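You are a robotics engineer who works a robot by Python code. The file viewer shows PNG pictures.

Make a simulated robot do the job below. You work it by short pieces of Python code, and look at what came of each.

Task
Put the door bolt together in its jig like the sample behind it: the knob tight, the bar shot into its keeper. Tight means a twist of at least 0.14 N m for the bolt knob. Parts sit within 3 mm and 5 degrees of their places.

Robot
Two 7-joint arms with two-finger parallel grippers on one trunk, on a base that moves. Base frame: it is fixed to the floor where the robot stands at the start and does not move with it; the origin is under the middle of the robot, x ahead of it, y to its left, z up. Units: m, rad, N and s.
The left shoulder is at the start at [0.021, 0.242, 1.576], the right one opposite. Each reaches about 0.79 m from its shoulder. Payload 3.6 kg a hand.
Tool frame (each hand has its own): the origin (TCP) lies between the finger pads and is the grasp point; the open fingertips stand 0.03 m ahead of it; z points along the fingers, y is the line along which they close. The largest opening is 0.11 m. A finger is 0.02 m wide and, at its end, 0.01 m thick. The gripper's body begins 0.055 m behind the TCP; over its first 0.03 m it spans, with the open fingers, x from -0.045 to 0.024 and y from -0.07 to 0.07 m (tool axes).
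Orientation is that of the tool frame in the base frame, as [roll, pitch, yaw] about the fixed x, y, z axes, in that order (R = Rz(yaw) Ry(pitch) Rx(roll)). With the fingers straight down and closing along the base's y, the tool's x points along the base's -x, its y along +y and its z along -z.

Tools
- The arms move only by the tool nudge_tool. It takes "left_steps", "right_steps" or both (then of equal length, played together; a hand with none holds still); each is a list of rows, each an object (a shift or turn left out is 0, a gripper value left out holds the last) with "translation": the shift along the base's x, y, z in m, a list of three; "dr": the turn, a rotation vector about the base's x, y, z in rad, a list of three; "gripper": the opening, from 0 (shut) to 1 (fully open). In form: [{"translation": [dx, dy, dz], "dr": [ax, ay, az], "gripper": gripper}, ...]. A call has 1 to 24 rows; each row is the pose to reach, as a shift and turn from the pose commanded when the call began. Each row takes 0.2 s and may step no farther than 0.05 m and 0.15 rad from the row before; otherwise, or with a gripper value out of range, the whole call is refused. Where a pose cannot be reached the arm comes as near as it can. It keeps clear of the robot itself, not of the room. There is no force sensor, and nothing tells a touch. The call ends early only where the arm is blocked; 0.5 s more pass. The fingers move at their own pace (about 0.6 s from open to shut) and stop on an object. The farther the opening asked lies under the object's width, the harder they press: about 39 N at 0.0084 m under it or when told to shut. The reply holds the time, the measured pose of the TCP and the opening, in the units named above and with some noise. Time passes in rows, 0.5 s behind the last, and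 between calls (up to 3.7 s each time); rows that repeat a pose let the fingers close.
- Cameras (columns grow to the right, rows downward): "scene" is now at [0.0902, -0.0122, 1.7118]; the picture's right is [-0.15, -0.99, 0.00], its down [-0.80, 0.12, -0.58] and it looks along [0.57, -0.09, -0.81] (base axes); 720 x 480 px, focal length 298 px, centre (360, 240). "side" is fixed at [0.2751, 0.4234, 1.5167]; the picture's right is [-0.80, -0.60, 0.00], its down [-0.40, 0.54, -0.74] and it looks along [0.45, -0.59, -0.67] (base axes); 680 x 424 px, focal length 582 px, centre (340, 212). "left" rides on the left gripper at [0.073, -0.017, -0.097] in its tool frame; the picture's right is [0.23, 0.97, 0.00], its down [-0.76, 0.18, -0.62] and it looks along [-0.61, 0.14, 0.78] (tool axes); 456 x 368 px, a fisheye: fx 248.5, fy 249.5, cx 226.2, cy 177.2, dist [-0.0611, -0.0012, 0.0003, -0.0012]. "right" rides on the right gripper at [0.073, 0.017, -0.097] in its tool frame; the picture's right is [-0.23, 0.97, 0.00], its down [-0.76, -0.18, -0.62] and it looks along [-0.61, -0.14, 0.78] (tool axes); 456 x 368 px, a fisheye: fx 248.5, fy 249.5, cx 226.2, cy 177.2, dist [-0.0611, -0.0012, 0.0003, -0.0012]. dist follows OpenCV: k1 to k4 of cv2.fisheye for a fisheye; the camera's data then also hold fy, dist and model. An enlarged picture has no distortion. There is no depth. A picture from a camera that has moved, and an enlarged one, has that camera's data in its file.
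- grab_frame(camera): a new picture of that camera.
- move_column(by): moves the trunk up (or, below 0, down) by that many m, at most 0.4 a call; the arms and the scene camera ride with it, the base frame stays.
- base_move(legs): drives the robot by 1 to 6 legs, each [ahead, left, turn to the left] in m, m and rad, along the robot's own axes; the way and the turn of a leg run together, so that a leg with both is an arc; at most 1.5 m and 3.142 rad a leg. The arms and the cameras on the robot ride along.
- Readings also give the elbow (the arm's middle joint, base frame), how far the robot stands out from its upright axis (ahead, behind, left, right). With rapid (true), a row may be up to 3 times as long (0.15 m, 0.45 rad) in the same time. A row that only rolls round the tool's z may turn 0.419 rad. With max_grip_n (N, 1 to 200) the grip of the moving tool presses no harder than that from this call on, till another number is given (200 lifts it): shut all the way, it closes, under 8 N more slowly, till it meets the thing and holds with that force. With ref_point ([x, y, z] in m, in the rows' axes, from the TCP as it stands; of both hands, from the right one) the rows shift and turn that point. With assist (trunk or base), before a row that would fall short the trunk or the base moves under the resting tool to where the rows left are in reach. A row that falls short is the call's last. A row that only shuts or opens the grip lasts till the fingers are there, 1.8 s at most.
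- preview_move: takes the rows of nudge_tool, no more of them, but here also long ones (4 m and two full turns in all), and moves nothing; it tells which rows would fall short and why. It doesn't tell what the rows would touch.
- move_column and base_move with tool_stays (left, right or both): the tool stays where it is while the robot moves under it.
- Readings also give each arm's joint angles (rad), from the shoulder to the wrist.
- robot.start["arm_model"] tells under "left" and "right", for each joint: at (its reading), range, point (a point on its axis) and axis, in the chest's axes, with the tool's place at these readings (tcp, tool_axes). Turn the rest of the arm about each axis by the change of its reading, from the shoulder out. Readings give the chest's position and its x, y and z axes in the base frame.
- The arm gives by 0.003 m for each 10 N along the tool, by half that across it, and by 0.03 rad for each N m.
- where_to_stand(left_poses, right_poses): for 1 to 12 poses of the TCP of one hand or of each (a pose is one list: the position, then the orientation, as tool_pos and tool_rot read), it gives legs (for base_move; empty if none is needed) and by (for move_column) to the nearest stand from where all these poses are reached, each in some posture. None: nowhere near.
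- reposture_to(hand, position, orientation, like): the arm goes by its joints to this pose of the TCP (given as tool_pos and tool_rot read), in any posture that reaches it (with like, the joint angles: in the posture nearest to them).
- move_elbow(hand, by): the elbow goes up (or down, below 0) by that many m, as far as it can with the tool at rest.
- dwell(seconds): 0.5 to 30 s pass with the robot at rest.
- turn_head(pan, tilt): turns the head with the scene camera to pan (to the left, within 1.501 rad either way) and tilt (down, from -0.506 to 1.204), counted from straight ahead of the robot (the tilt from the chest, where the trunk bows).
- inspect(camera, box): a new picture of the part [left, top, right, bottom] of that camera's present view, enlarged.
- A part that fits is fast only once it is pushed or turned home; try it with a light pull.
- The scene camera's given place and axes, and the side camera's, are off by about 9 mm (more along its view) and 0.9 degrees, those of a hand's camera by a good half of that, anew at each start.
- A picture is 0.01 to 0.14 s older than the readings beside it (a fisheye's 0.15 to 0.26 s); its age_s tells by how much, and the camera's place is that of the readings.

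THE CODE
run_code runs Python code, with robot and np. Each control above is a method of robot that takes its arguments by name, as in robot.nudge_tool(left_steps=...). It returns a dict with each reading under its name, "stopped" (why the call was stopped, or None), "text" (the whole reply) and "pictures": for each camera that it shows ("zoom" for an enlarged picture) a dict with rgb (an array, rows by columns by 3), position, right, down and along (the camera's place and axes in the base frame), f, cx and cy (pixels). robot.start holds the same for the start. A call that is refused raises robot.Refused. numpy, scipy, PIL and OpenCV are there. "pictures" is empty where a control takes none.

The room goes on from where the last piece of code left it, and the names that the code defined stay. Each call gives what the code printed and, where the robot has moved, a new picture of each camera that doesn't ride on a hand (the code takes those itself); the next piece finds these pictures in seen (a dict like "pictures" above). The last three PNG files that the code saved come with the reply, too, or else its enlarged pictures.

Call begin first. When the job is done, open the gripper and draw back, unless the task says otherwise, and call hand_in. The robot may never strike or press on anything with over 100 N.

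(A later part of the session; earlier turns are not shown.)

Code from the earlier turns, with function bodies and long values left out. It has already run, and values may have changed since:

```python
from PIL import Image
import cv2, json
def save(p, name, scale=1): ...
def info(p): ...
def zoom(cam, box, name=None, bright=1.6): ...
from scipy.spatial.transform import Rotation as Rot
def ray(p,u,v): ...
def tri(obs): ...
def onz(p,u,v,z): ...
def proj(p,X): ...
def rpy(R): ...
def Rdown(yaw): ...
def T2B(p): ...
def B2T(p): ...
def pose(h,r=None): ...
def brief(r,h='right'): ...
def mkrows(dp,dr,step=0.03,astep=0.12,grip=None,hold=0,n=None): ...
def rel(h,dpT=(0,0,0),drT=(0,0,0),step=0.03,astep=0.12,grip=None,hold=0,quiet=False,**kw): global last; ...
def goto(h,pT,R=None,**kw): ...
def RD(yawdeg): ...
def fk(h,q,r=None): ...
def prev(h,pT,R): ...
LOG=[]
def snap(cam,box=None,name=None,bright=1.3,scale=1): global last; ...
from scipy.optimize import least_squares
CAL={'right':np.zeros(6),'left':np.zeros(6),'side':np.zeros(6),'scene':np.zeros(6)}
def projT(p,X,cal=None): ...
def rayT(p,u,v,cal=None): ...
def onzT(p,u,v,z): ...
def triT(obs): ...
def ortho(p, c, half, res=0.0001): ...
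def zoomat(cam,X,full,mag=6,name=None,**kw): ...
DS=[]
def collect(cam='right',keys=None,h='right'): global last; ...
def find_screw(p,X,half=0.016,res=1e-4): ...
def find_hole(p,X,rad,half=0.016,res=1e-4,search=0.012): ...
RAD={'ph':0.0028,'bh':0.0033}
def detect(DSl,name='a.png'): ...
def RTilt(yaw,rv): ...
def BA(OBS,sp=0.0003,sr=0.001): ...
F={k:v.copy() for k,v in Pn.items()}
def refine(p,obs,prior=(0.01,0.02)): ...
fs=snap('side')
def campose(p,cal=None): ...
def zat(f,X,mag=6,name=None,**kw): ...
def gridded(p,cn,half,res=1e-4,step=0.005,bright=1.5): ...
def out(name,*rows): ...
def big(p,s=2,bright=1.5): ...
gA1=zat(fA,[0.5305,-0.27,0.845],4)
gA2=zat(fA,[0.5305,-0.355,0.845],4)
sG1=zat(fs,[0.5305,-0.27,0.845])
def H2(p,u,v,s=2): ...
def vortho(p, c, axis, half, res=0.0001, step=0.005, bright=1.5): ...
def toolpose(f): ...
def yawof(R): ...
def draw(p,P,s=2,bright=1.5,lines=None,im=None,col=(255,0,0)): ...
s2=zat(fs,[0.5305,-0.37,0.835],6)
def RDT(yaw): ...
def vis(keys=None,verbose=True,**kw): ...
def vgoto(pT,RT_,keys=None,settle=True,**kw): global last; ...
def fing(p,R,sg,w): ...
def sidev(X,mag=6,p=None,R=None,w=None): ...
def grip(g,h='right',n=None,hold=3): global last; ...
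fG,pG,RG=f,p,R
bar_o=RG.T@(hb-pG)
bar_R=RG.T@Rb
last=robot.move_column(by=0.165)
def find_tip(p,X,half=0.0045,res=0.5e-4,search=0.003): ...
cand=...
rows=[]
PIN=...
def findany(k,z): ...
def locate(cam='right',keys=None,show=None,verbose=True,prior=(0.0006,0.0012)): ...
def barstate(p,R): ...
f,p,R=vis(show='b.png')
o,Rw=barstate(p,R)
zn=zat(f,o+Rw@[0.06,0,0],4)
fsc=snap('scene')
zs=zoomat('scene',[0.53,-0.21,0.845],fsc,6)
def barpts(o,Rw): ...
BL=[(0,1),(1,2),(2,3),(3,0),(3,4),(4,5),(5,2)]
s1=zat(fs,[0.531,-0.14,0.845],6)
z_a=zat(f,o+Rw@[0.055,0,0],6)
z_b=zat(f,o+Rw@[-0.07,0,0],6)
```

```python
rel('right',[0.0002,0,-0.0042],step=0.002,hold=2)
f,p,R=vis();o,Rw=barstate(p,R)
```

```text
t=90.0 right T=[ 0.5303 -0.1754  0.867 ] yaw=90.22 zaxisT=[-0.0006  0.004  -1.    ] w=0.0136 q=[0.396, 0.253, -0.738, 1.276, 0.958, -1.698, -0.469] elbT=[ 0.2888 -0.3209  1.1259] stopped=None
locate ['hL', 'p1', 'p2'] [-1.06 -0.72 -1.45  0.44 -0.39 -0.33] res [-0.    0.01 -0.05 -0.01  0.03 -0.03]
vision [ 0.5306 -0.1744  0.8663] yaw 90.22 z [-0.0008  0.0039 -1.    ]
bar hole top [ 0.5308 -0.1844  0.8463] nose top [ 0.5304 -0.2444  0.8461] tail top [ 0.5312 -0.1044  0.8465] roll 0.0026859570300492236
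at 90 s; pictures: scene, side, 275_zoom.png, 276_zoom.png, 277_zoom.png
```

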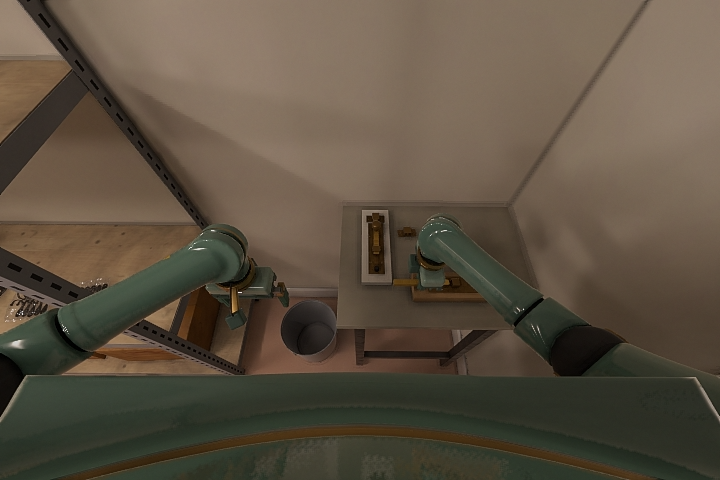

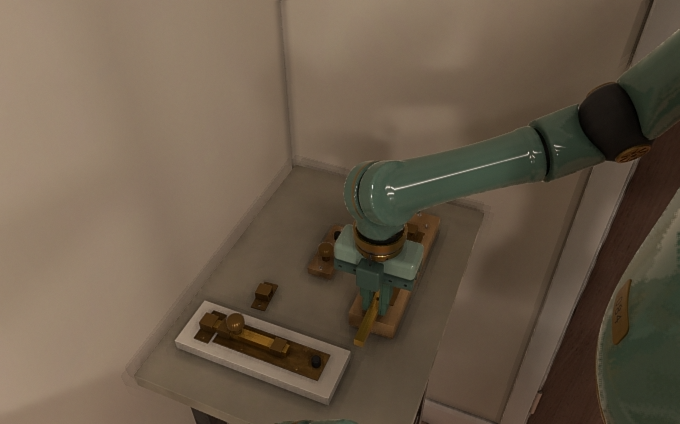

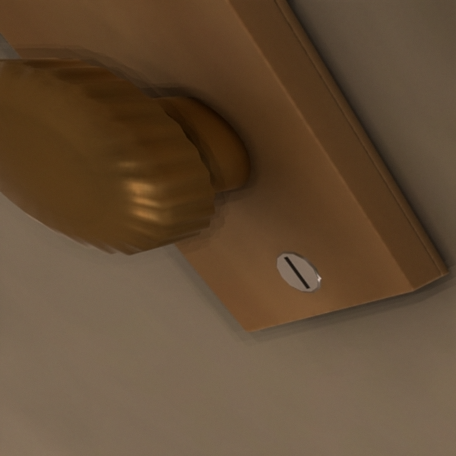

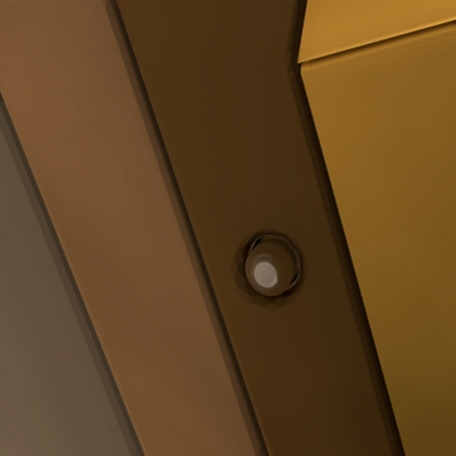

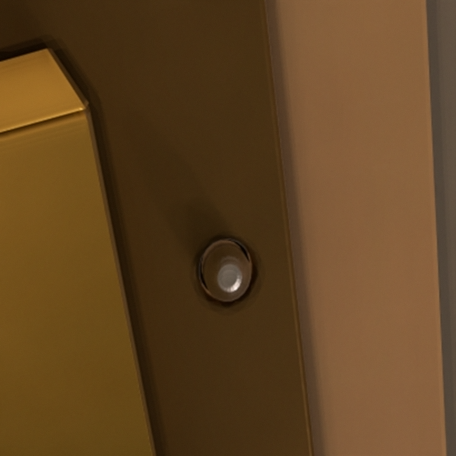

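```python
rel('right',[0,-0.003,-0.0005],step=0.002)
rel('right',[0,-0.012,0],step=0.002,hold=2)
f,p,R=vis();o,Rw=barstate(p,R)
zn=zat(f,[0.5305,-0.25,0.846],4)
zs=zoomat('scene',[0.53,-0.25,0.845],snap('scene'),6)
out('a.png',[gridded(zn,[0.5307,-0.255,o[2]],(0.02,0.02),res=0.5e-4)]);out('b.png',big(zs));out('c.png',big(f,2,1.1))
```

```text
t=90.7 right T=[ 0.5304 -0.1777  0.8653] yaw=90.22 zaxisT=[ 0.0006  0.002  -1.    ] w=0.0136 q=[0.396, 0.258, -0.737, 1.272, 0.958, -1.691, -0.476] elbT=[ 0.2905 -0.3233  1.1273] stopped=None
t=92.4 right T=[ 0.5296 -0.1892  0.8651] yaw=90.05 zaxisT=[-0.0026  0.004  -1.    ] w=0.0136 q=[0.393, 0.281, -0.726, 1.279, 0.97, -1.688, -0.49] elbT=[ 0.2887 -0.3305  1.1304] stopped=None
locate ['hL', 'hR', 'p1', 'p2'] [-2.48 -0.15 -0.3  -0.15 -0.63  0.05] res [-0.02  0.02  0.01 -0.01 -0.06 -0.02  0.02  0.01]
vision [ 0.5313 -0.1893  0.8655] yaw 90.06 z [-0.0031  0.0012 -1.    ]
bar hole top [ 0.5314 -0.1993  0.8455] nose top [ 0.5309 -0.2593  0.8456] tail top [ 0.5321 -0.1193  0.8455] roll 0.0004780906314308463
at 92 s; pictures: scene, side, a.png, b.png, c.png
```

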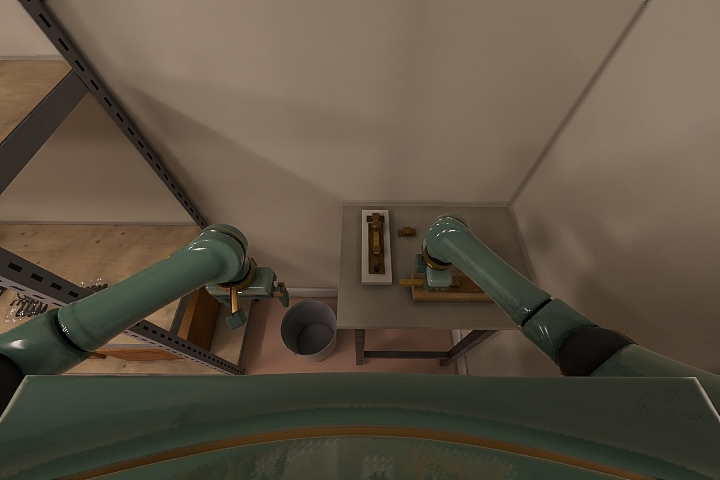

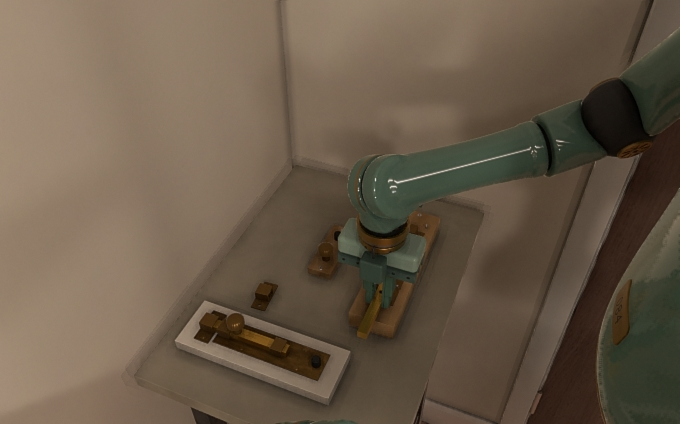

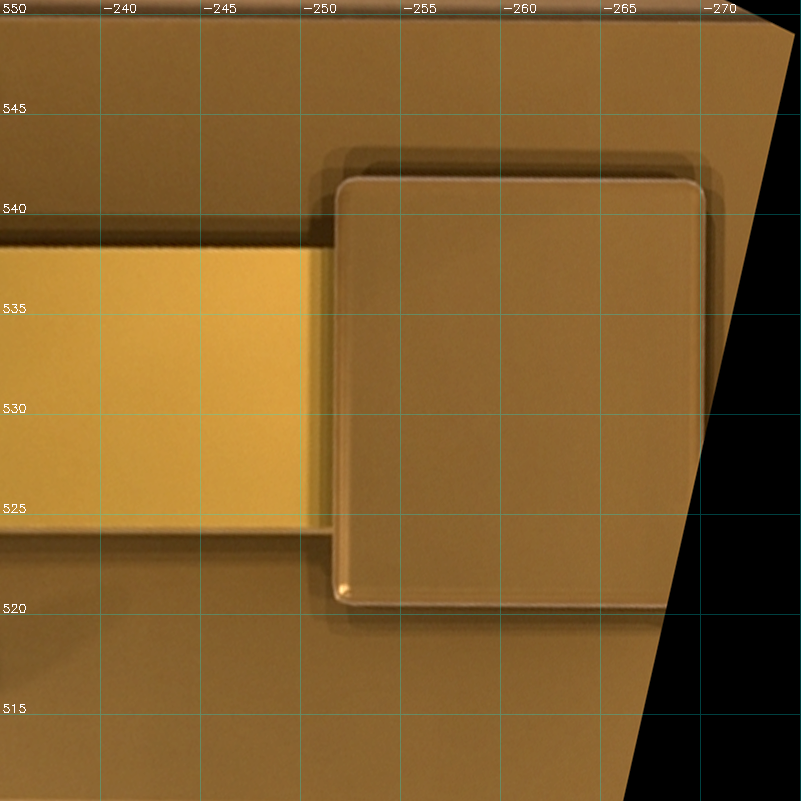

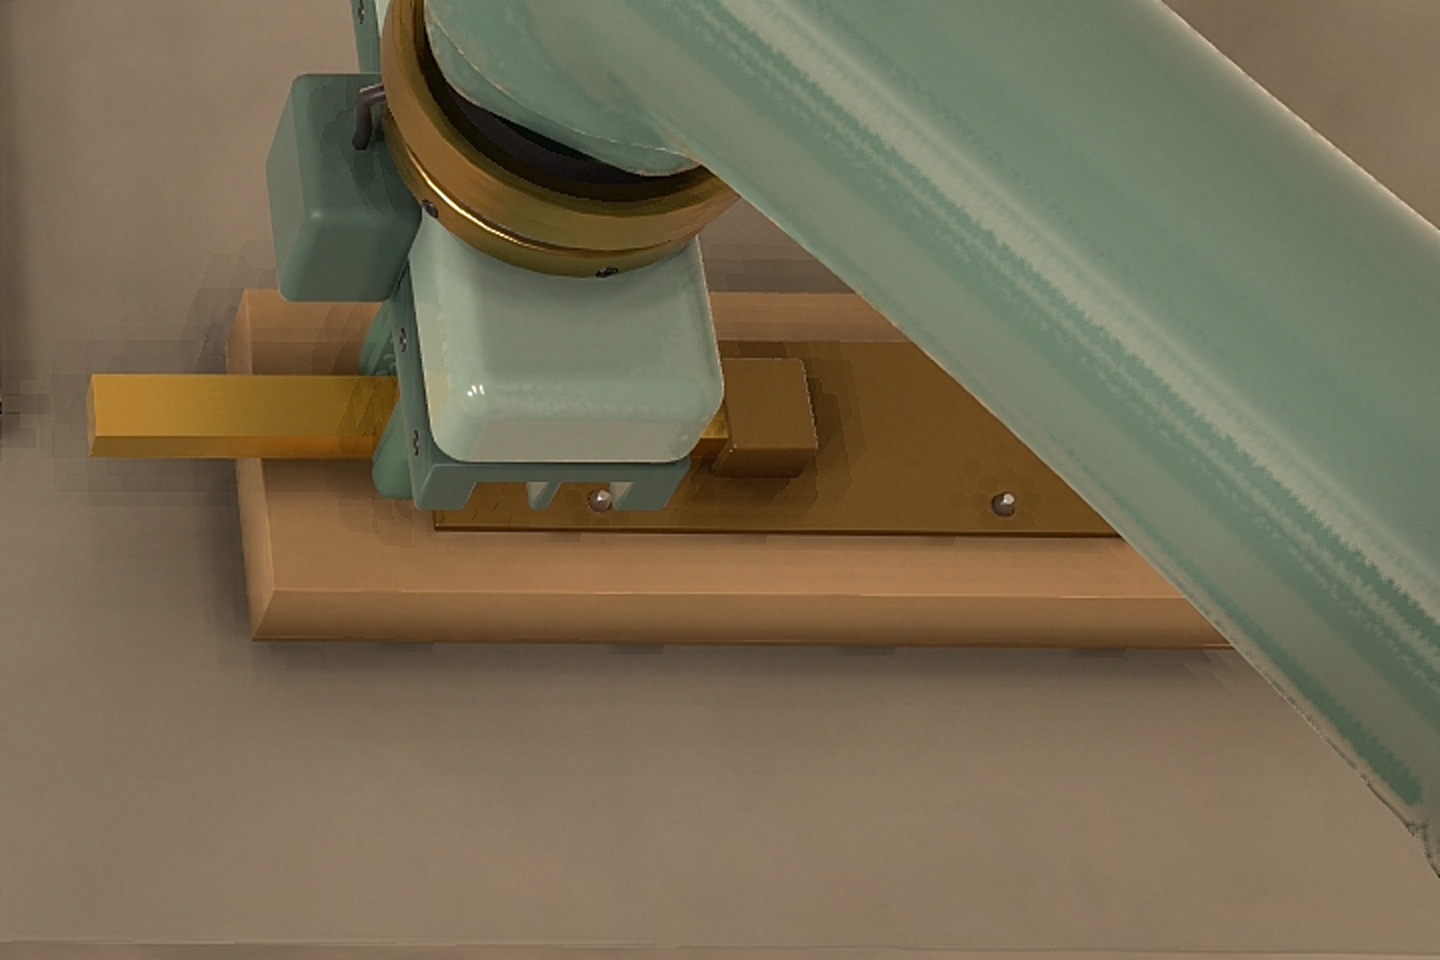

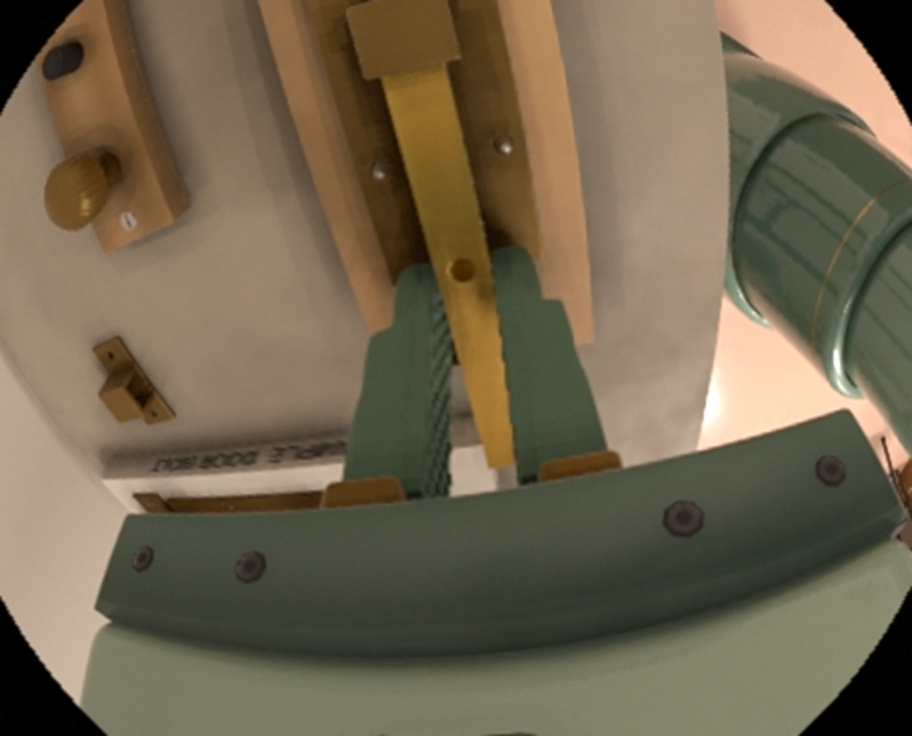

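```python
rel('right',[-0.0005,-0.022,0],step=0.003,hold=2)
f,p,R=vis();o,Rw=barstate(p,R)
zn=zat(f,[0.5305,-0.265,0.846],4)
out('a.png',[gridded(zn,[0.5307,-0.27,o[2]],(0.02,0.025),res=0.5e-4)])
grip(0.22)
rel('right',[0,0,0.006],step=0.003)
rel('right',[0.0002,0.056,0],step=0.01,hold=2)
f,p,R=vis()
s1,im=sidev([0.531,-0.17,0.845],6,p,R,last['right_gripper_width']);out('b.png',im);out('c.png',big(f,2,1.1))
```

```text
t=94.5 right T=[ 0.5292 -0.2094  0.865 ] yaw=90.22 zaxisT=[-0.0026  0.004  -1.    ] w=0.0136 q=[0.377, 0.328, -0.71, 1.304, 0.991, -1.677, -0.524] elbT=[ 0.2851 -0.3446  1.1301] stopped=None
locate ['hL', 'hR', 'p1', 'p2'] [-2.07 -0.4   0.04  0.16 -0.84  0.21] res [-0.02 -0.01  0.01 -0.01  0.06  0.1  -0.11 -0.07]
vision [ 0.5298 -0.2103  0.8654] yaw 90.24 z [-0.0001  0.0025 -1.    ]
bar hole top [ 0.53   -0.2203  0.8454] nose top [ 0.5297 -0.2803  0.8454] tail top [ 0.5305 -0.1403  0.8455] roll 0.0034024443859010842
t=95.5 right T=[ 0.5296 -0.2094  0.8647] yaw=90.22 zaxisT=[-0.0026  0.004  -1.    ] w=0.0246 q=[0.379, 0.326, -0.71, 1.3, 0.991, -1.676, -0.525] elbT=[ 0.2851 -0.3446  1.1301] stopped=None
t=96.2 right T=[ 0.5295 -0.2118  0.8705] yaw=90.22 zaxisT=[-0.0026  0.004  -1.    ] w=0.0246 q=[0.377, 0.335, -0.703, 1.325, 1.007, -1.702, -0.511] elbT=[ 0.2821 -0.3473  1.1298] stopped=None
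t=97.9 right T=[ 0.5296 -0.156   0.87  ] yaw=90.22 zaxisT=[-0.0026  0.004  -1.    ] w=0.0246 q=[0.407, 0.218, -0.754, 1.271, 0.949, -1.723, -0.429] elbT=[ 0.2953 -0.3101  1.125 ] stopped=None
locate ['hL', 'p1', 'p2'] [-2.51  0.5  -0.79 -0.04 -0.8  -0.66] res [-0.02  0.02 -0.01 -0.    0.   -0.  ]
vision [ 0.5309 -0.156   0.8711] yaw 90.27 z [-0.0015  0.0023 -1.    ]
at 98 s; pictures: scene, side, a.png, b.png, c.png
```

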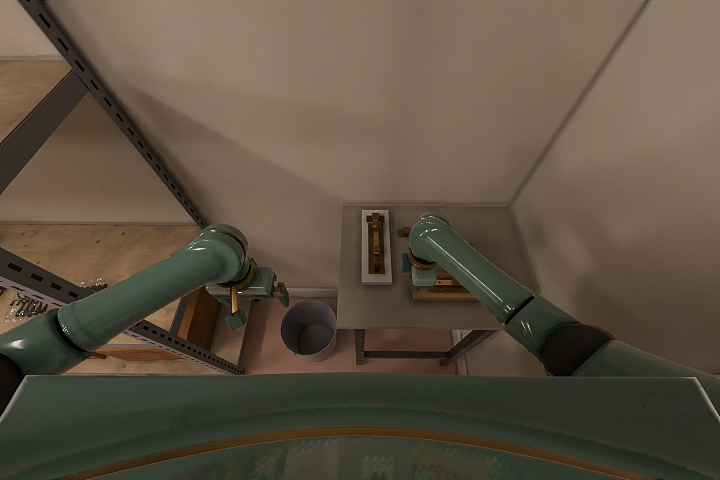

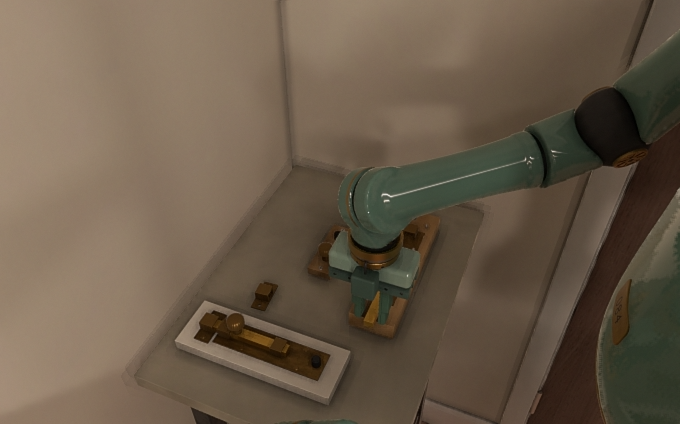

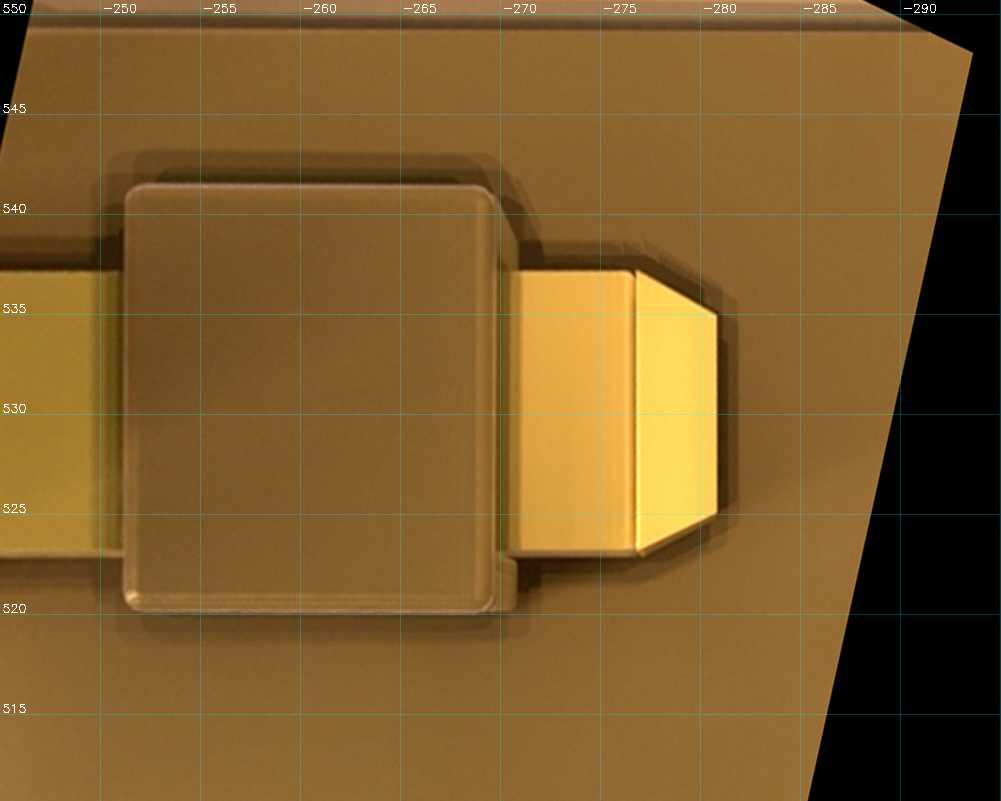

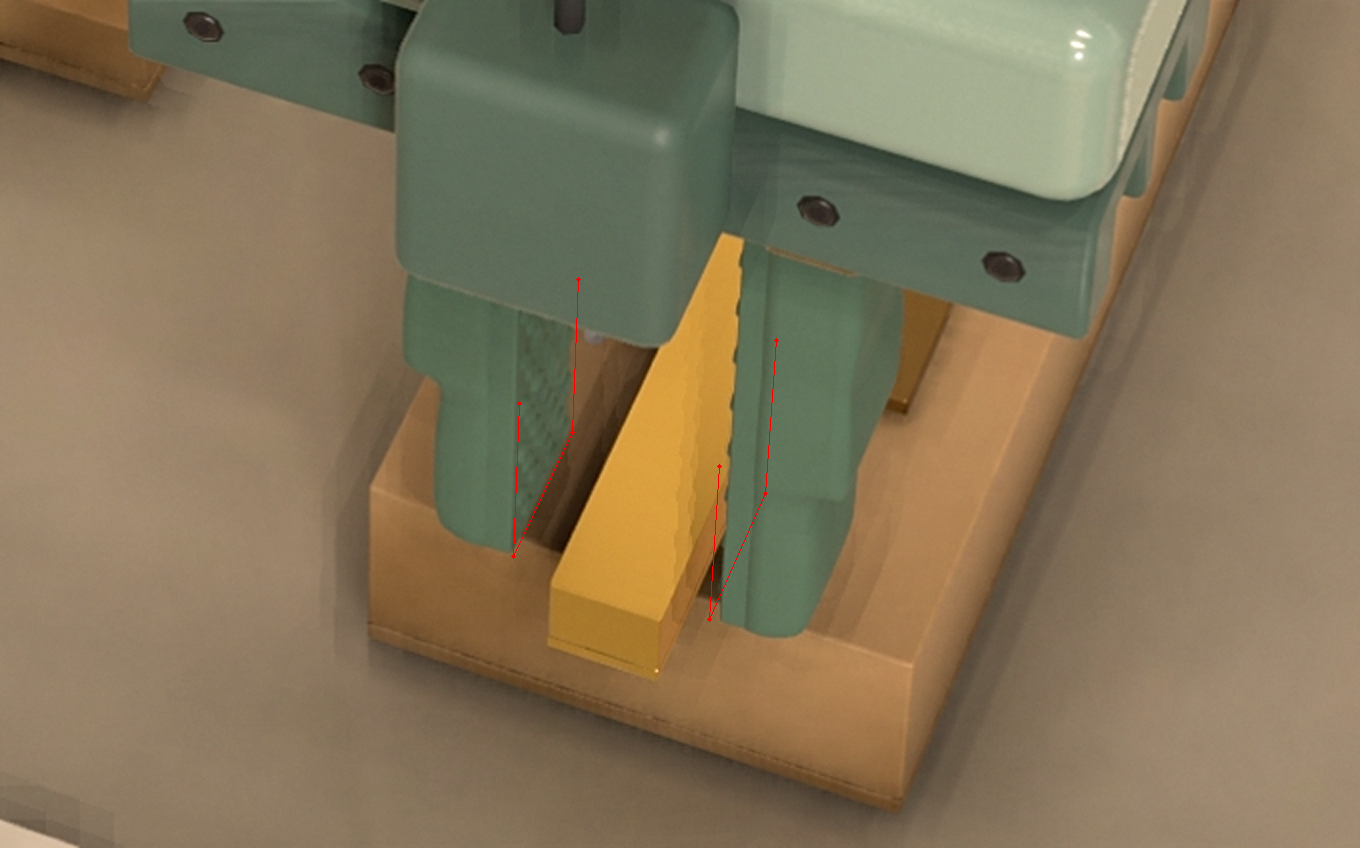

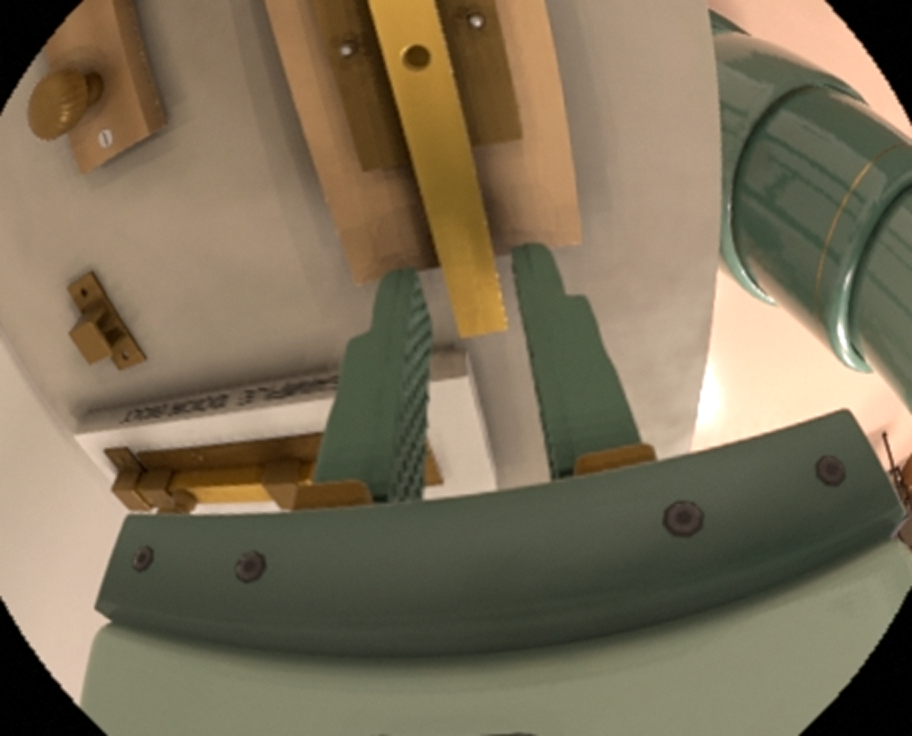

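```python
rel('right',[0,0.0005,-0.0026],step=0.002,hold=1)
grip(0,n=15)
f,p,R=vis()
def findbh(f,guess):
    z=zat(f,guess,6);X,im=find_hole(z,guess,0.0033,half=0.009,search=0.005);print('bar hole',X);return X,im
X,im=findbh(f,[0.5303,-0.2205,0.8452])
rel('right',[-0.0002,-0.048,0],step=0.004,hold=2)
f,p,R=vis()
s1,im=sidev([0.531,-0.29,0.845],6);out('b.png',im);out('c.png',big(f,2,1.1))
zs=zoomat('scene',[0.53,-0.29,0.845],snap('scene'),6);out('a.png',big(zs))
```

```text
t=98.7 right T=[ 0.5308 -0.1547  0.8693] yaw=90.22 zaxisT=[-0.0026  0.004  -1.    ] w=0.0246 q=[0.41, 0.213, -0.756, 1.258, 0.946, -1.712, -0.435] elbT=[ 0.2964 -0.3096  1.1271] stopped=None
t=100.1 right T=[ 0.531  -0.1546  0.8689] yaw=90.10 zaxisT=[-0.0046  0.004  -1.    ] w=0.0137 q=[0.412, 0.211, -0.756, 1.255, 0.944, -1.712, -0.435] elbT=[ 0.2947 -0.3083  1.1271] stopped=None
locate ['hL', 'p1', 'p2'] [ 0.36 -0.61  0.07  0.03  1.2  -0.51] res [ 0.02  0.03 -0.02 -0.01  0.   -0.04]
vision [ 0.5308 -0.1544  0.8682] yaw 90.19 z [-0.0026  0.0011 -1.    ]
bar hole [ 0.5306 -0.2207  0.8452]
t=103.2 right T=[ 0.5312 -0.203   0.8691] yaw=90.22 zaxisT=[-0.0036  0.007  -1.    ] w=0.0137 q=[0.386, 0.316, -0.716, 1.304, 0.997, -1.691, -0.508] elbT=[ 0.2861 -0.3393  1.1326] stopped=None
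locate ['jL', 'hL', 'hR', 'p1', 'p2'] [-1.09 -0.39  1.03  0.07  0.45 -1.49] res [ 0.02  0.    0.01 -0.03 -0.01  0.03  0.04  0.09 -0.08 -0.14]
vision [ 0.5311 -0.203   0.8683] yaw 90.15 z [-0.0022  0.0068 -1.    ]
at 103 s; pictures: scene, side, b.png, c.png, a.png
```

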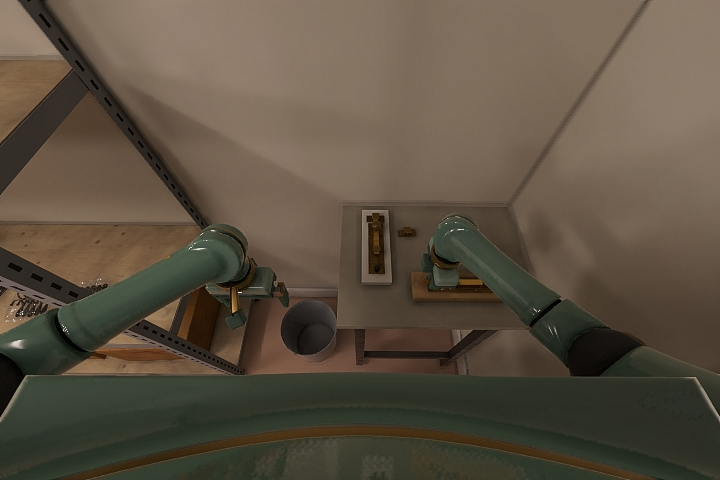

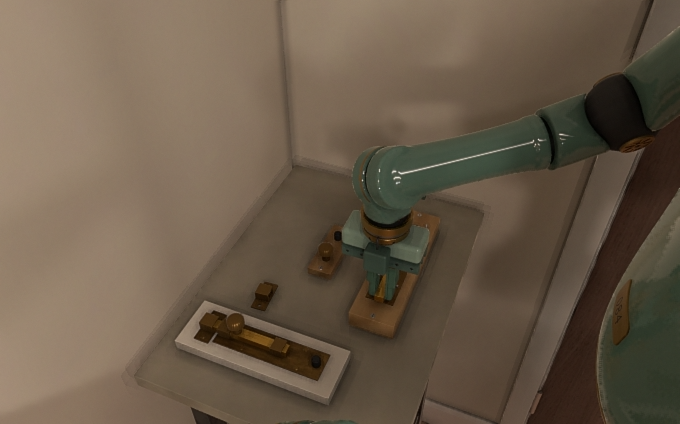

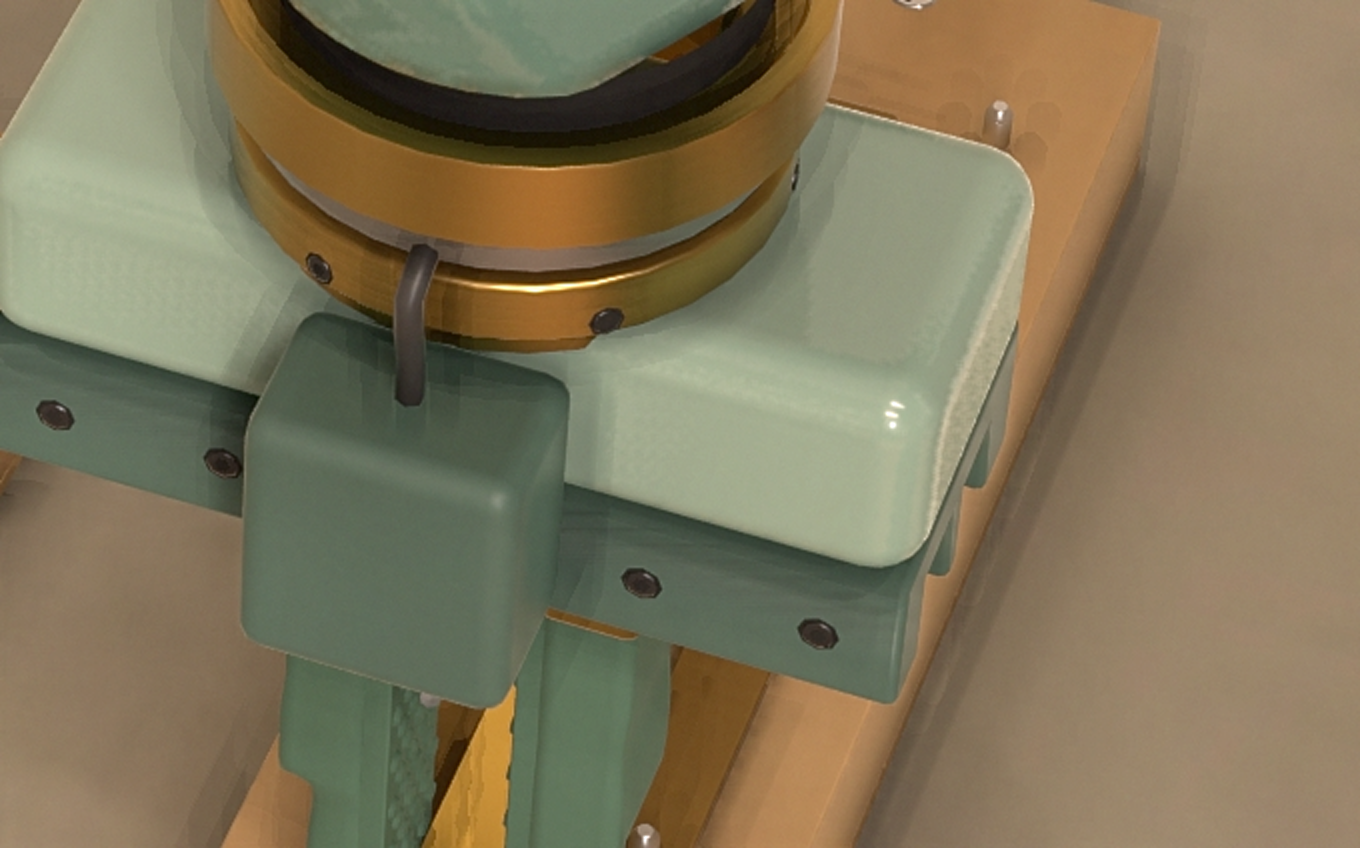

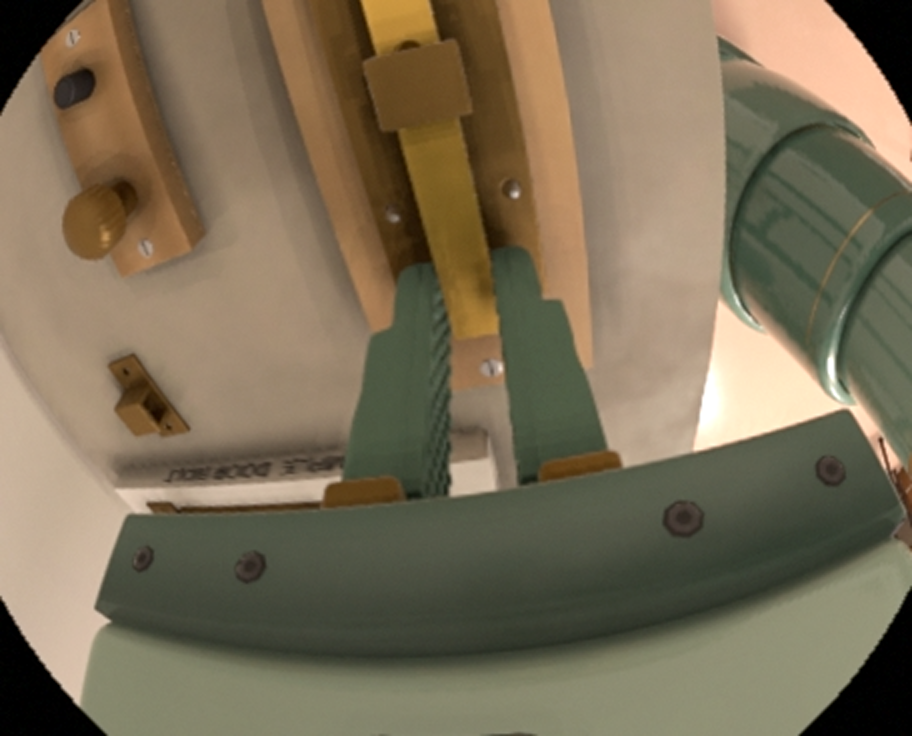

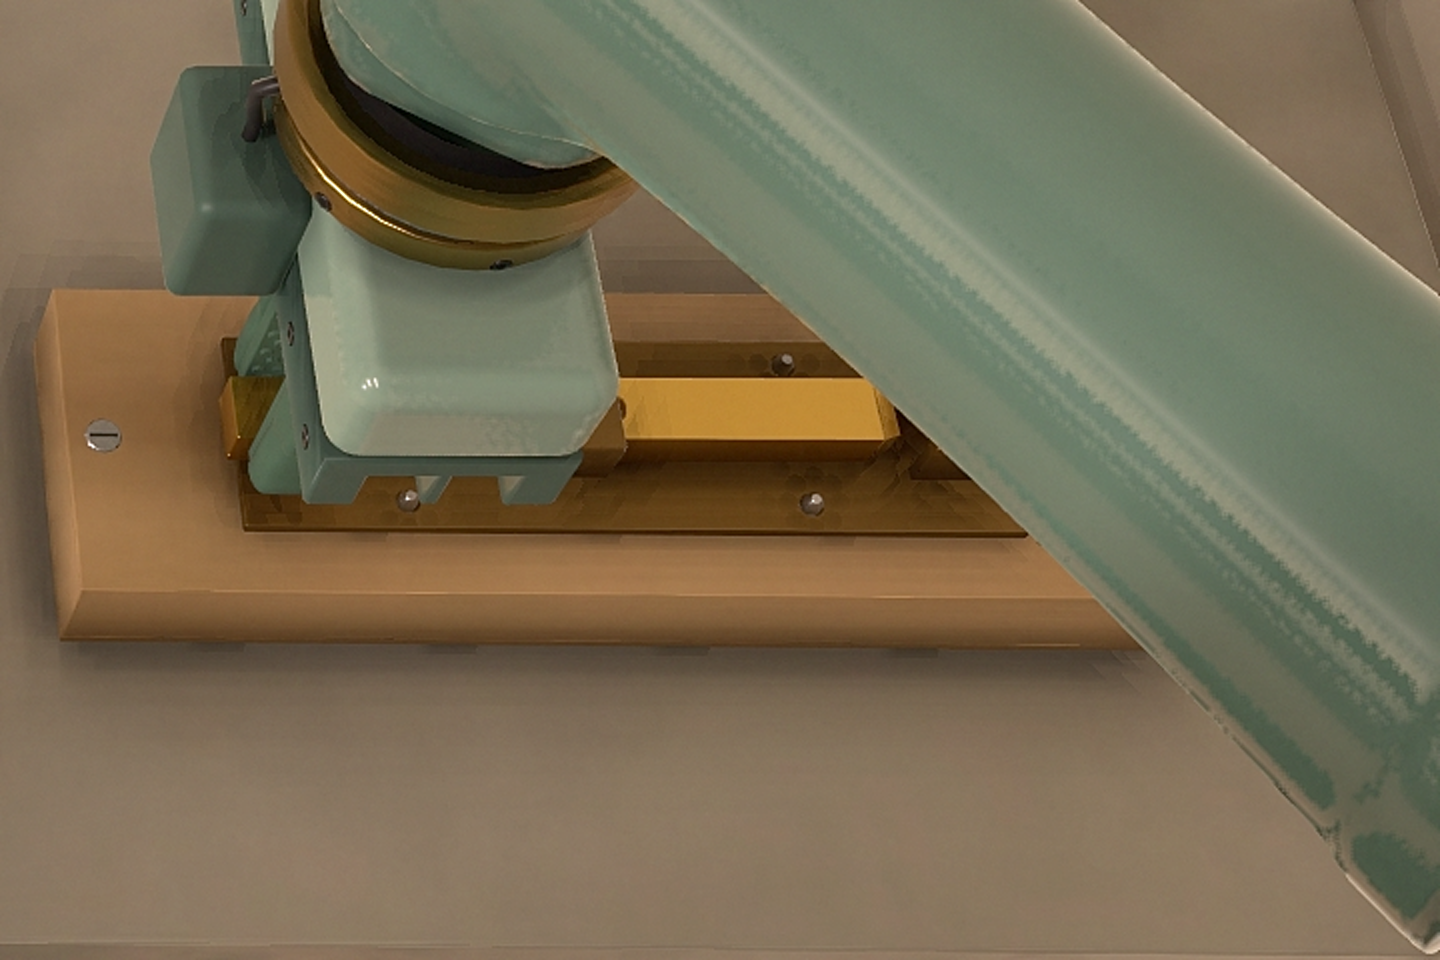

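```python
rel('right',[-0.0003,-0.014,0],[-0.003,0,0],step=0.002,hold=1)
f,p,R=vis();X,im=findbh(f,[0.5303,p[1]-0.0663,0.8452]);print(X-p)
rel('right',[0,-0.016,0],step=0.002,hold=2)
f,p,R=vis();X,im=findbh(f,[0.5303,p[1]-0.0663,0.8452]);print(X-p)
out('c.png',big(f,2,1.1))
zs=zoomat('scene',[0.53,-0.31,0.845],snap('scene'),6);out('a.png',big(zs))
```

```text
t=106.0 right T=[ 0.5291 -0.2173  0.8687] yaw=90.33 zaxisT=[-0.0036  0.007  -1.    ] w=0.0137 q=[0.375, 0.346, -0.703, 1.318, 1.011, -1.684, -0.529] elbT=[ 0.2835 -0.3499  1.1332] stopped=None
locate ['jL', 'hL', 'hR', 'p1', 'p2'] [-0.69  0.55  0.4   3.12 -1.51  0.97] res [ 0.13 -0.47 -0.02 -0.33 -0.04  0.01  0.17  0.45 -0.26  0.63]
vision [ 0.5299 -0.2171  0.8686] yaw 90.05 z [-0.0024  0.0044 -1.    ]
bar hole [ 0.5297 -0.2833  0.8452]
[-0.0002 -0.0662 -0.0234]
t=108.1 right T=[ 0.5306 -0.2333  0.8682] yaw=90.28 zaxisT=[-0.0016  0.005  -1.    ] w=0.0137 q=[0.368, 0.377, -0.691, 1.326, 1.025, -1.674, -0.553] elbT=[ 0.2785 -0.3598  1.1345] stopped=None
locate ['ph', 'hL', 'hR', 'p3'] [-1.3  -0.98 -0.11 -0.03  1.09  1.48] res [-0.19  0.24  0.13 -0.03  0.03 -0.01 -0.06 -0.14]
vision [ 0.5302 -0.233   0.8685] yaw 90.23 z [-0.0041  0.0063 -1.    ]
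bar hole [ 0.5302 -0.2991  0.8452]
[-0.     -0.0662 -0.0233]
at 108 s; pictures: scene, side, c.png, a.png
```

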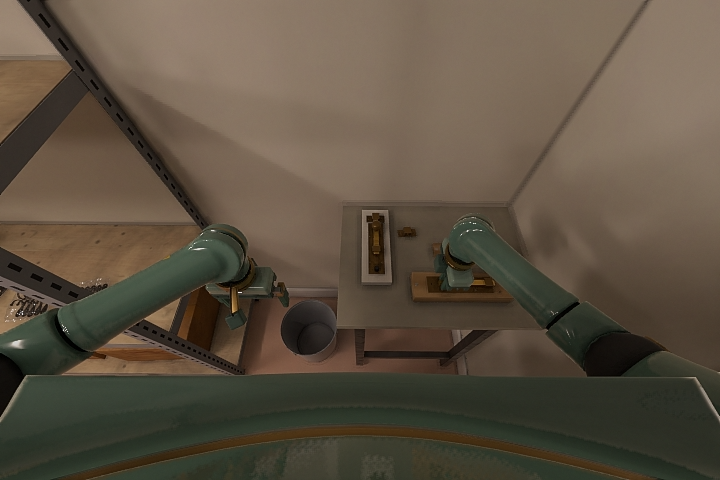

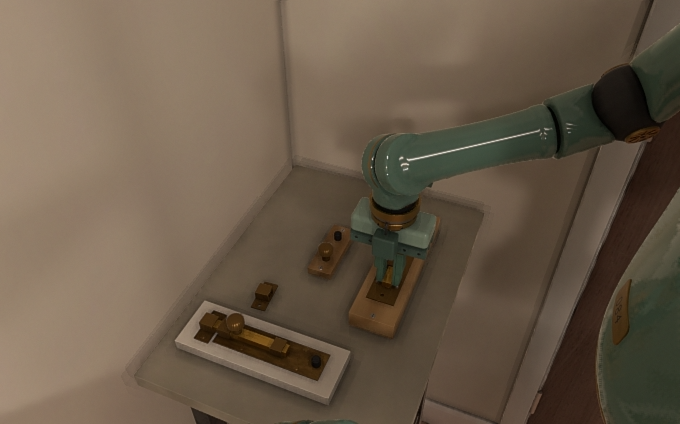

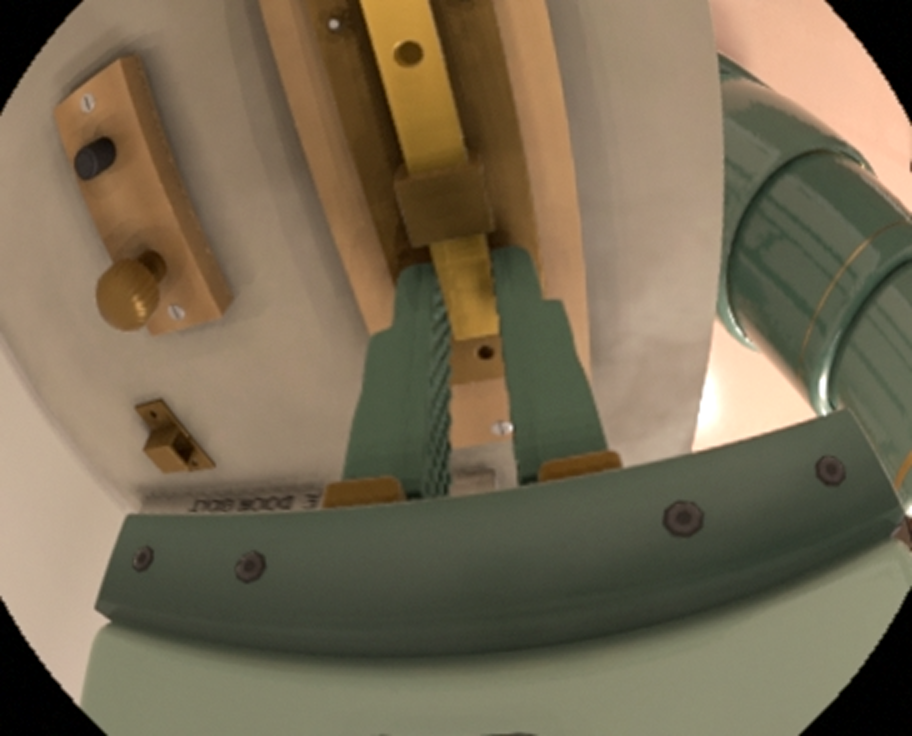

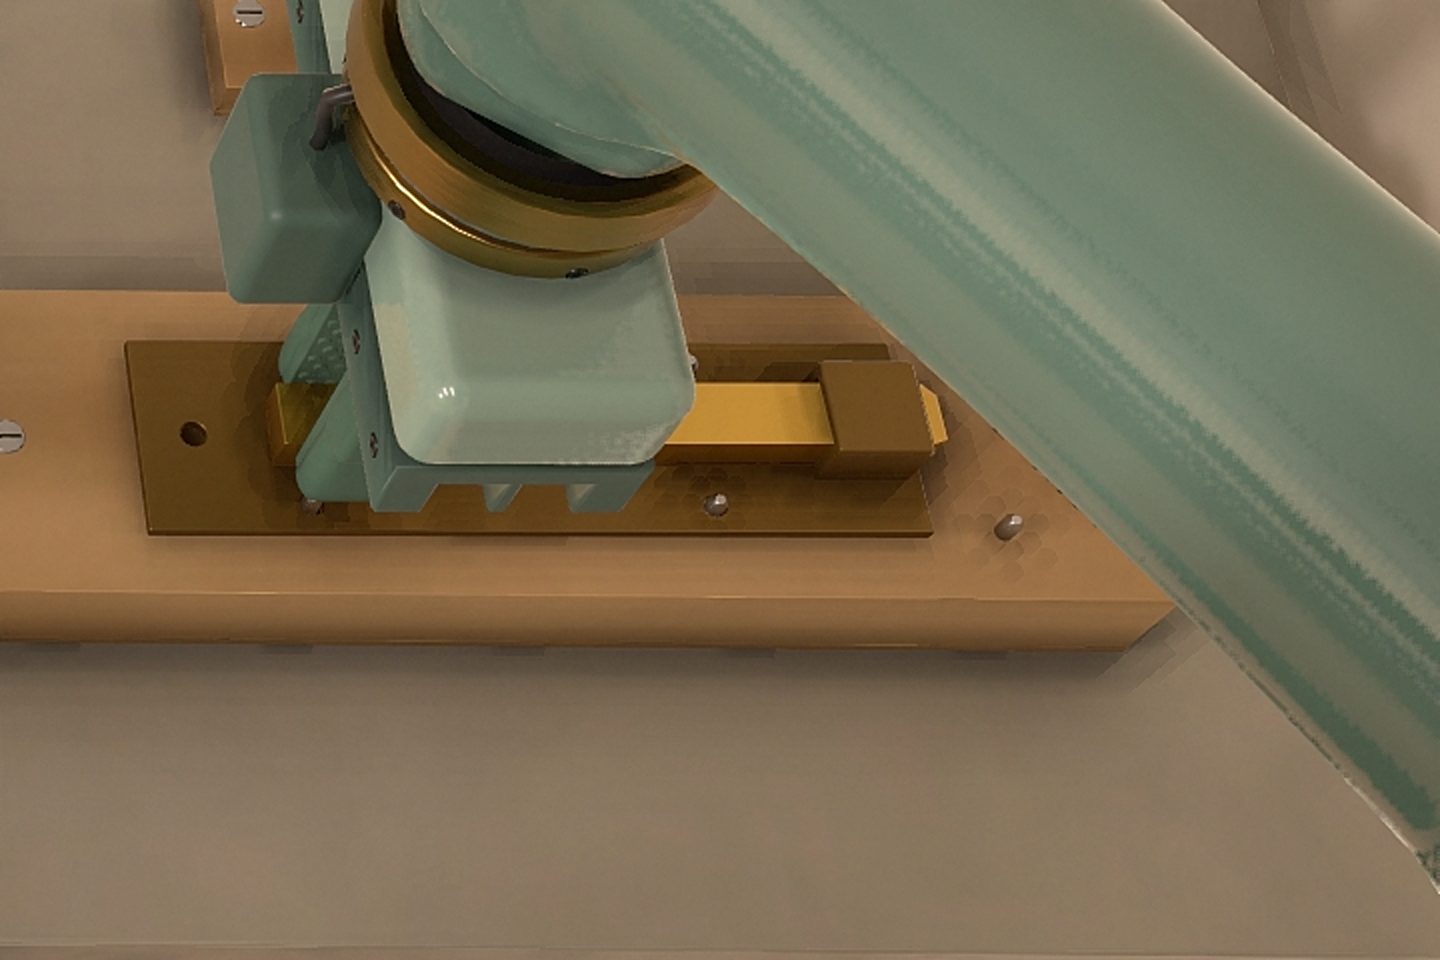

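```python
rel('right',[0,0.003,0],step=0.002,hold=1)
grip(0.25)
rel('right',[0,0,0.05],step=0.015)
goto('right',[0.58,-0.22,0.95],RD(45))
goto('right',[0.65,-0.17,1.04],RD(4.5),grip=0.36)
last=robot.move_column(by=-0.10);brief(last);brief(last,'left')
goto('right',[0.70,-0.16,0.96],RD(4.5))
last=robot.move_column(by=-0.06);brief(last);brief(last,'left');print(last['stands out'])
goto('right',[0.7078,-0.1578,0.875],RD(4.5),hold=2)
f,p,R=vis()
out('c.png',big(f,2,1.1))
```

```text
t=108.8 right T=[ 0.5314 -0.231   0.8678] yaw=90.28 zaxisT=[-0.0026  0.005  -1.    ] w=0.0137 q=[0.37, 0.372, -0.695, 1.323, 1.023, -1.676, -0.55] elbT=[ 0.2809 -0.3579  1.1335] stopped=None
t=109.8 right T=[ 0.5297 -0.23    0.8678] yaw=90.28 zaxisT=[-0.0026  0.005  -1.    ] w=0.028 q=[0.372, 0.37, -0.695, 1.319, 1.021, -1.672, -0.552] elbT=[ 0.282  -0.3557  1.1311] stopped=None
t=111.0 right T=[ 0.5295 -0.2301  0.918 ] yaw=90.28 zaxisT=[-0.0016  0.005  -1.    ] w=0.028 q=[0.367, 0.422, -0.66, 1.517, 1.145, -1.885, -0.407] elbT=[ 0.277  -0.3734  1.1365] stopped=None
t=112.8 right T=[ 0.5799 -0.2185  0.9492] yaw=44.78 zaxisT=[-0.0033 -0.001  -1.    ] w=0.028 q=[0.469, 0.269, -0.522, 1.381, 1.122, -2.042, 0.34] elbT=[ 0.3138 -0.3299  1.1438] stopped=None
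t=114.6 right T=[ 0.6505 -0.1712  1.0405] yaw=4.79 zaxisT=[-0.0028 -0.0028 -1.    ] w=0.0396 q=[0.721, 0.028, -0.37, 1.183, 1.119, -2.325, 1.115] elbT=[ 0.3797 -0.2575  1.1809] stopped=None
t=116.3 right T=[ 0.6505 -0.1718  0.942 ] yaw=4.90 zaxisT=[-0.0019 -0.0008 -1.    ] w=0.0396 q=[0.665, -0.229, 0.021, 1.276, 0.705, -2.409, 0.881] elbT=[ 0.3697 -0.1915  1.0701] stopped=None
t=116.3 left T=[0.4497 0.2017 0.8451] yaw=0.15 zaxisT=[ 0.001   0.0006 -1.    ] w=0.1099 q=[0.428, 0.782, -1.016, 1.946, 1.262, -1.773, 1.518] elbT=[0.2728 0.423  1.0851] stopped=None
t=117.2 right T=[ 0.7014 -0.1604  0.9593] yaw=4.45 zaxisT=[-0.0049 -0.002  -1.    ] w=0.0396 q=[0.887, -0.194, -0.021, 0.946, 0.679, -2.238, 0.857] elbT=[ 0.4163 -0.2002  1.1163] stopped=None
t=118.5 right T=[ 0.7013 -0.1601  0.9   ] yaw=4.33 zaxisT=[ 0.001  -0.0003 -1.    ] w=0.0396 q=[0.892, -0.396, 0.339, 1.066, 0.255, -2.208, 0.621] elbT=[ 0.413  -0.1487  1.0559] stopped=None
t=118.5 left T=[0.4491 0.2019 0.7853] yaw=0.15 zaxisT=[ 0.001   0.0006 -1.    ] w=0.1099 q=[0.471, 0.813, -1.061, 1.988, 1.246, -1.747, 1.552] elbT=[0.2837 0.4312 1.0311] stopped=None
[0.629, 0.314, 0.525, 0.312]
t=119.2 right T=[ 0.7072 -0.1568  0.8743] yaw=4.33 zaxisT=[ 0.0001 -0.0016 -1.    ] w=0.0396 q=[0.892, -0.321, 0.234, 0.946, 0.325, -2.105, 0.649] elbT=[ 0.4145 -0.1698  1.0564] stopped=None
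locate [] [0. 0. 0. 0. 0. 0.] res []
vision [ 0.7068 -0.1567  0.8742] yaw 4.33 z [-0.0017 -0.0017 -1.    ]
at 119 s; pictures: scene, side, c.png
```

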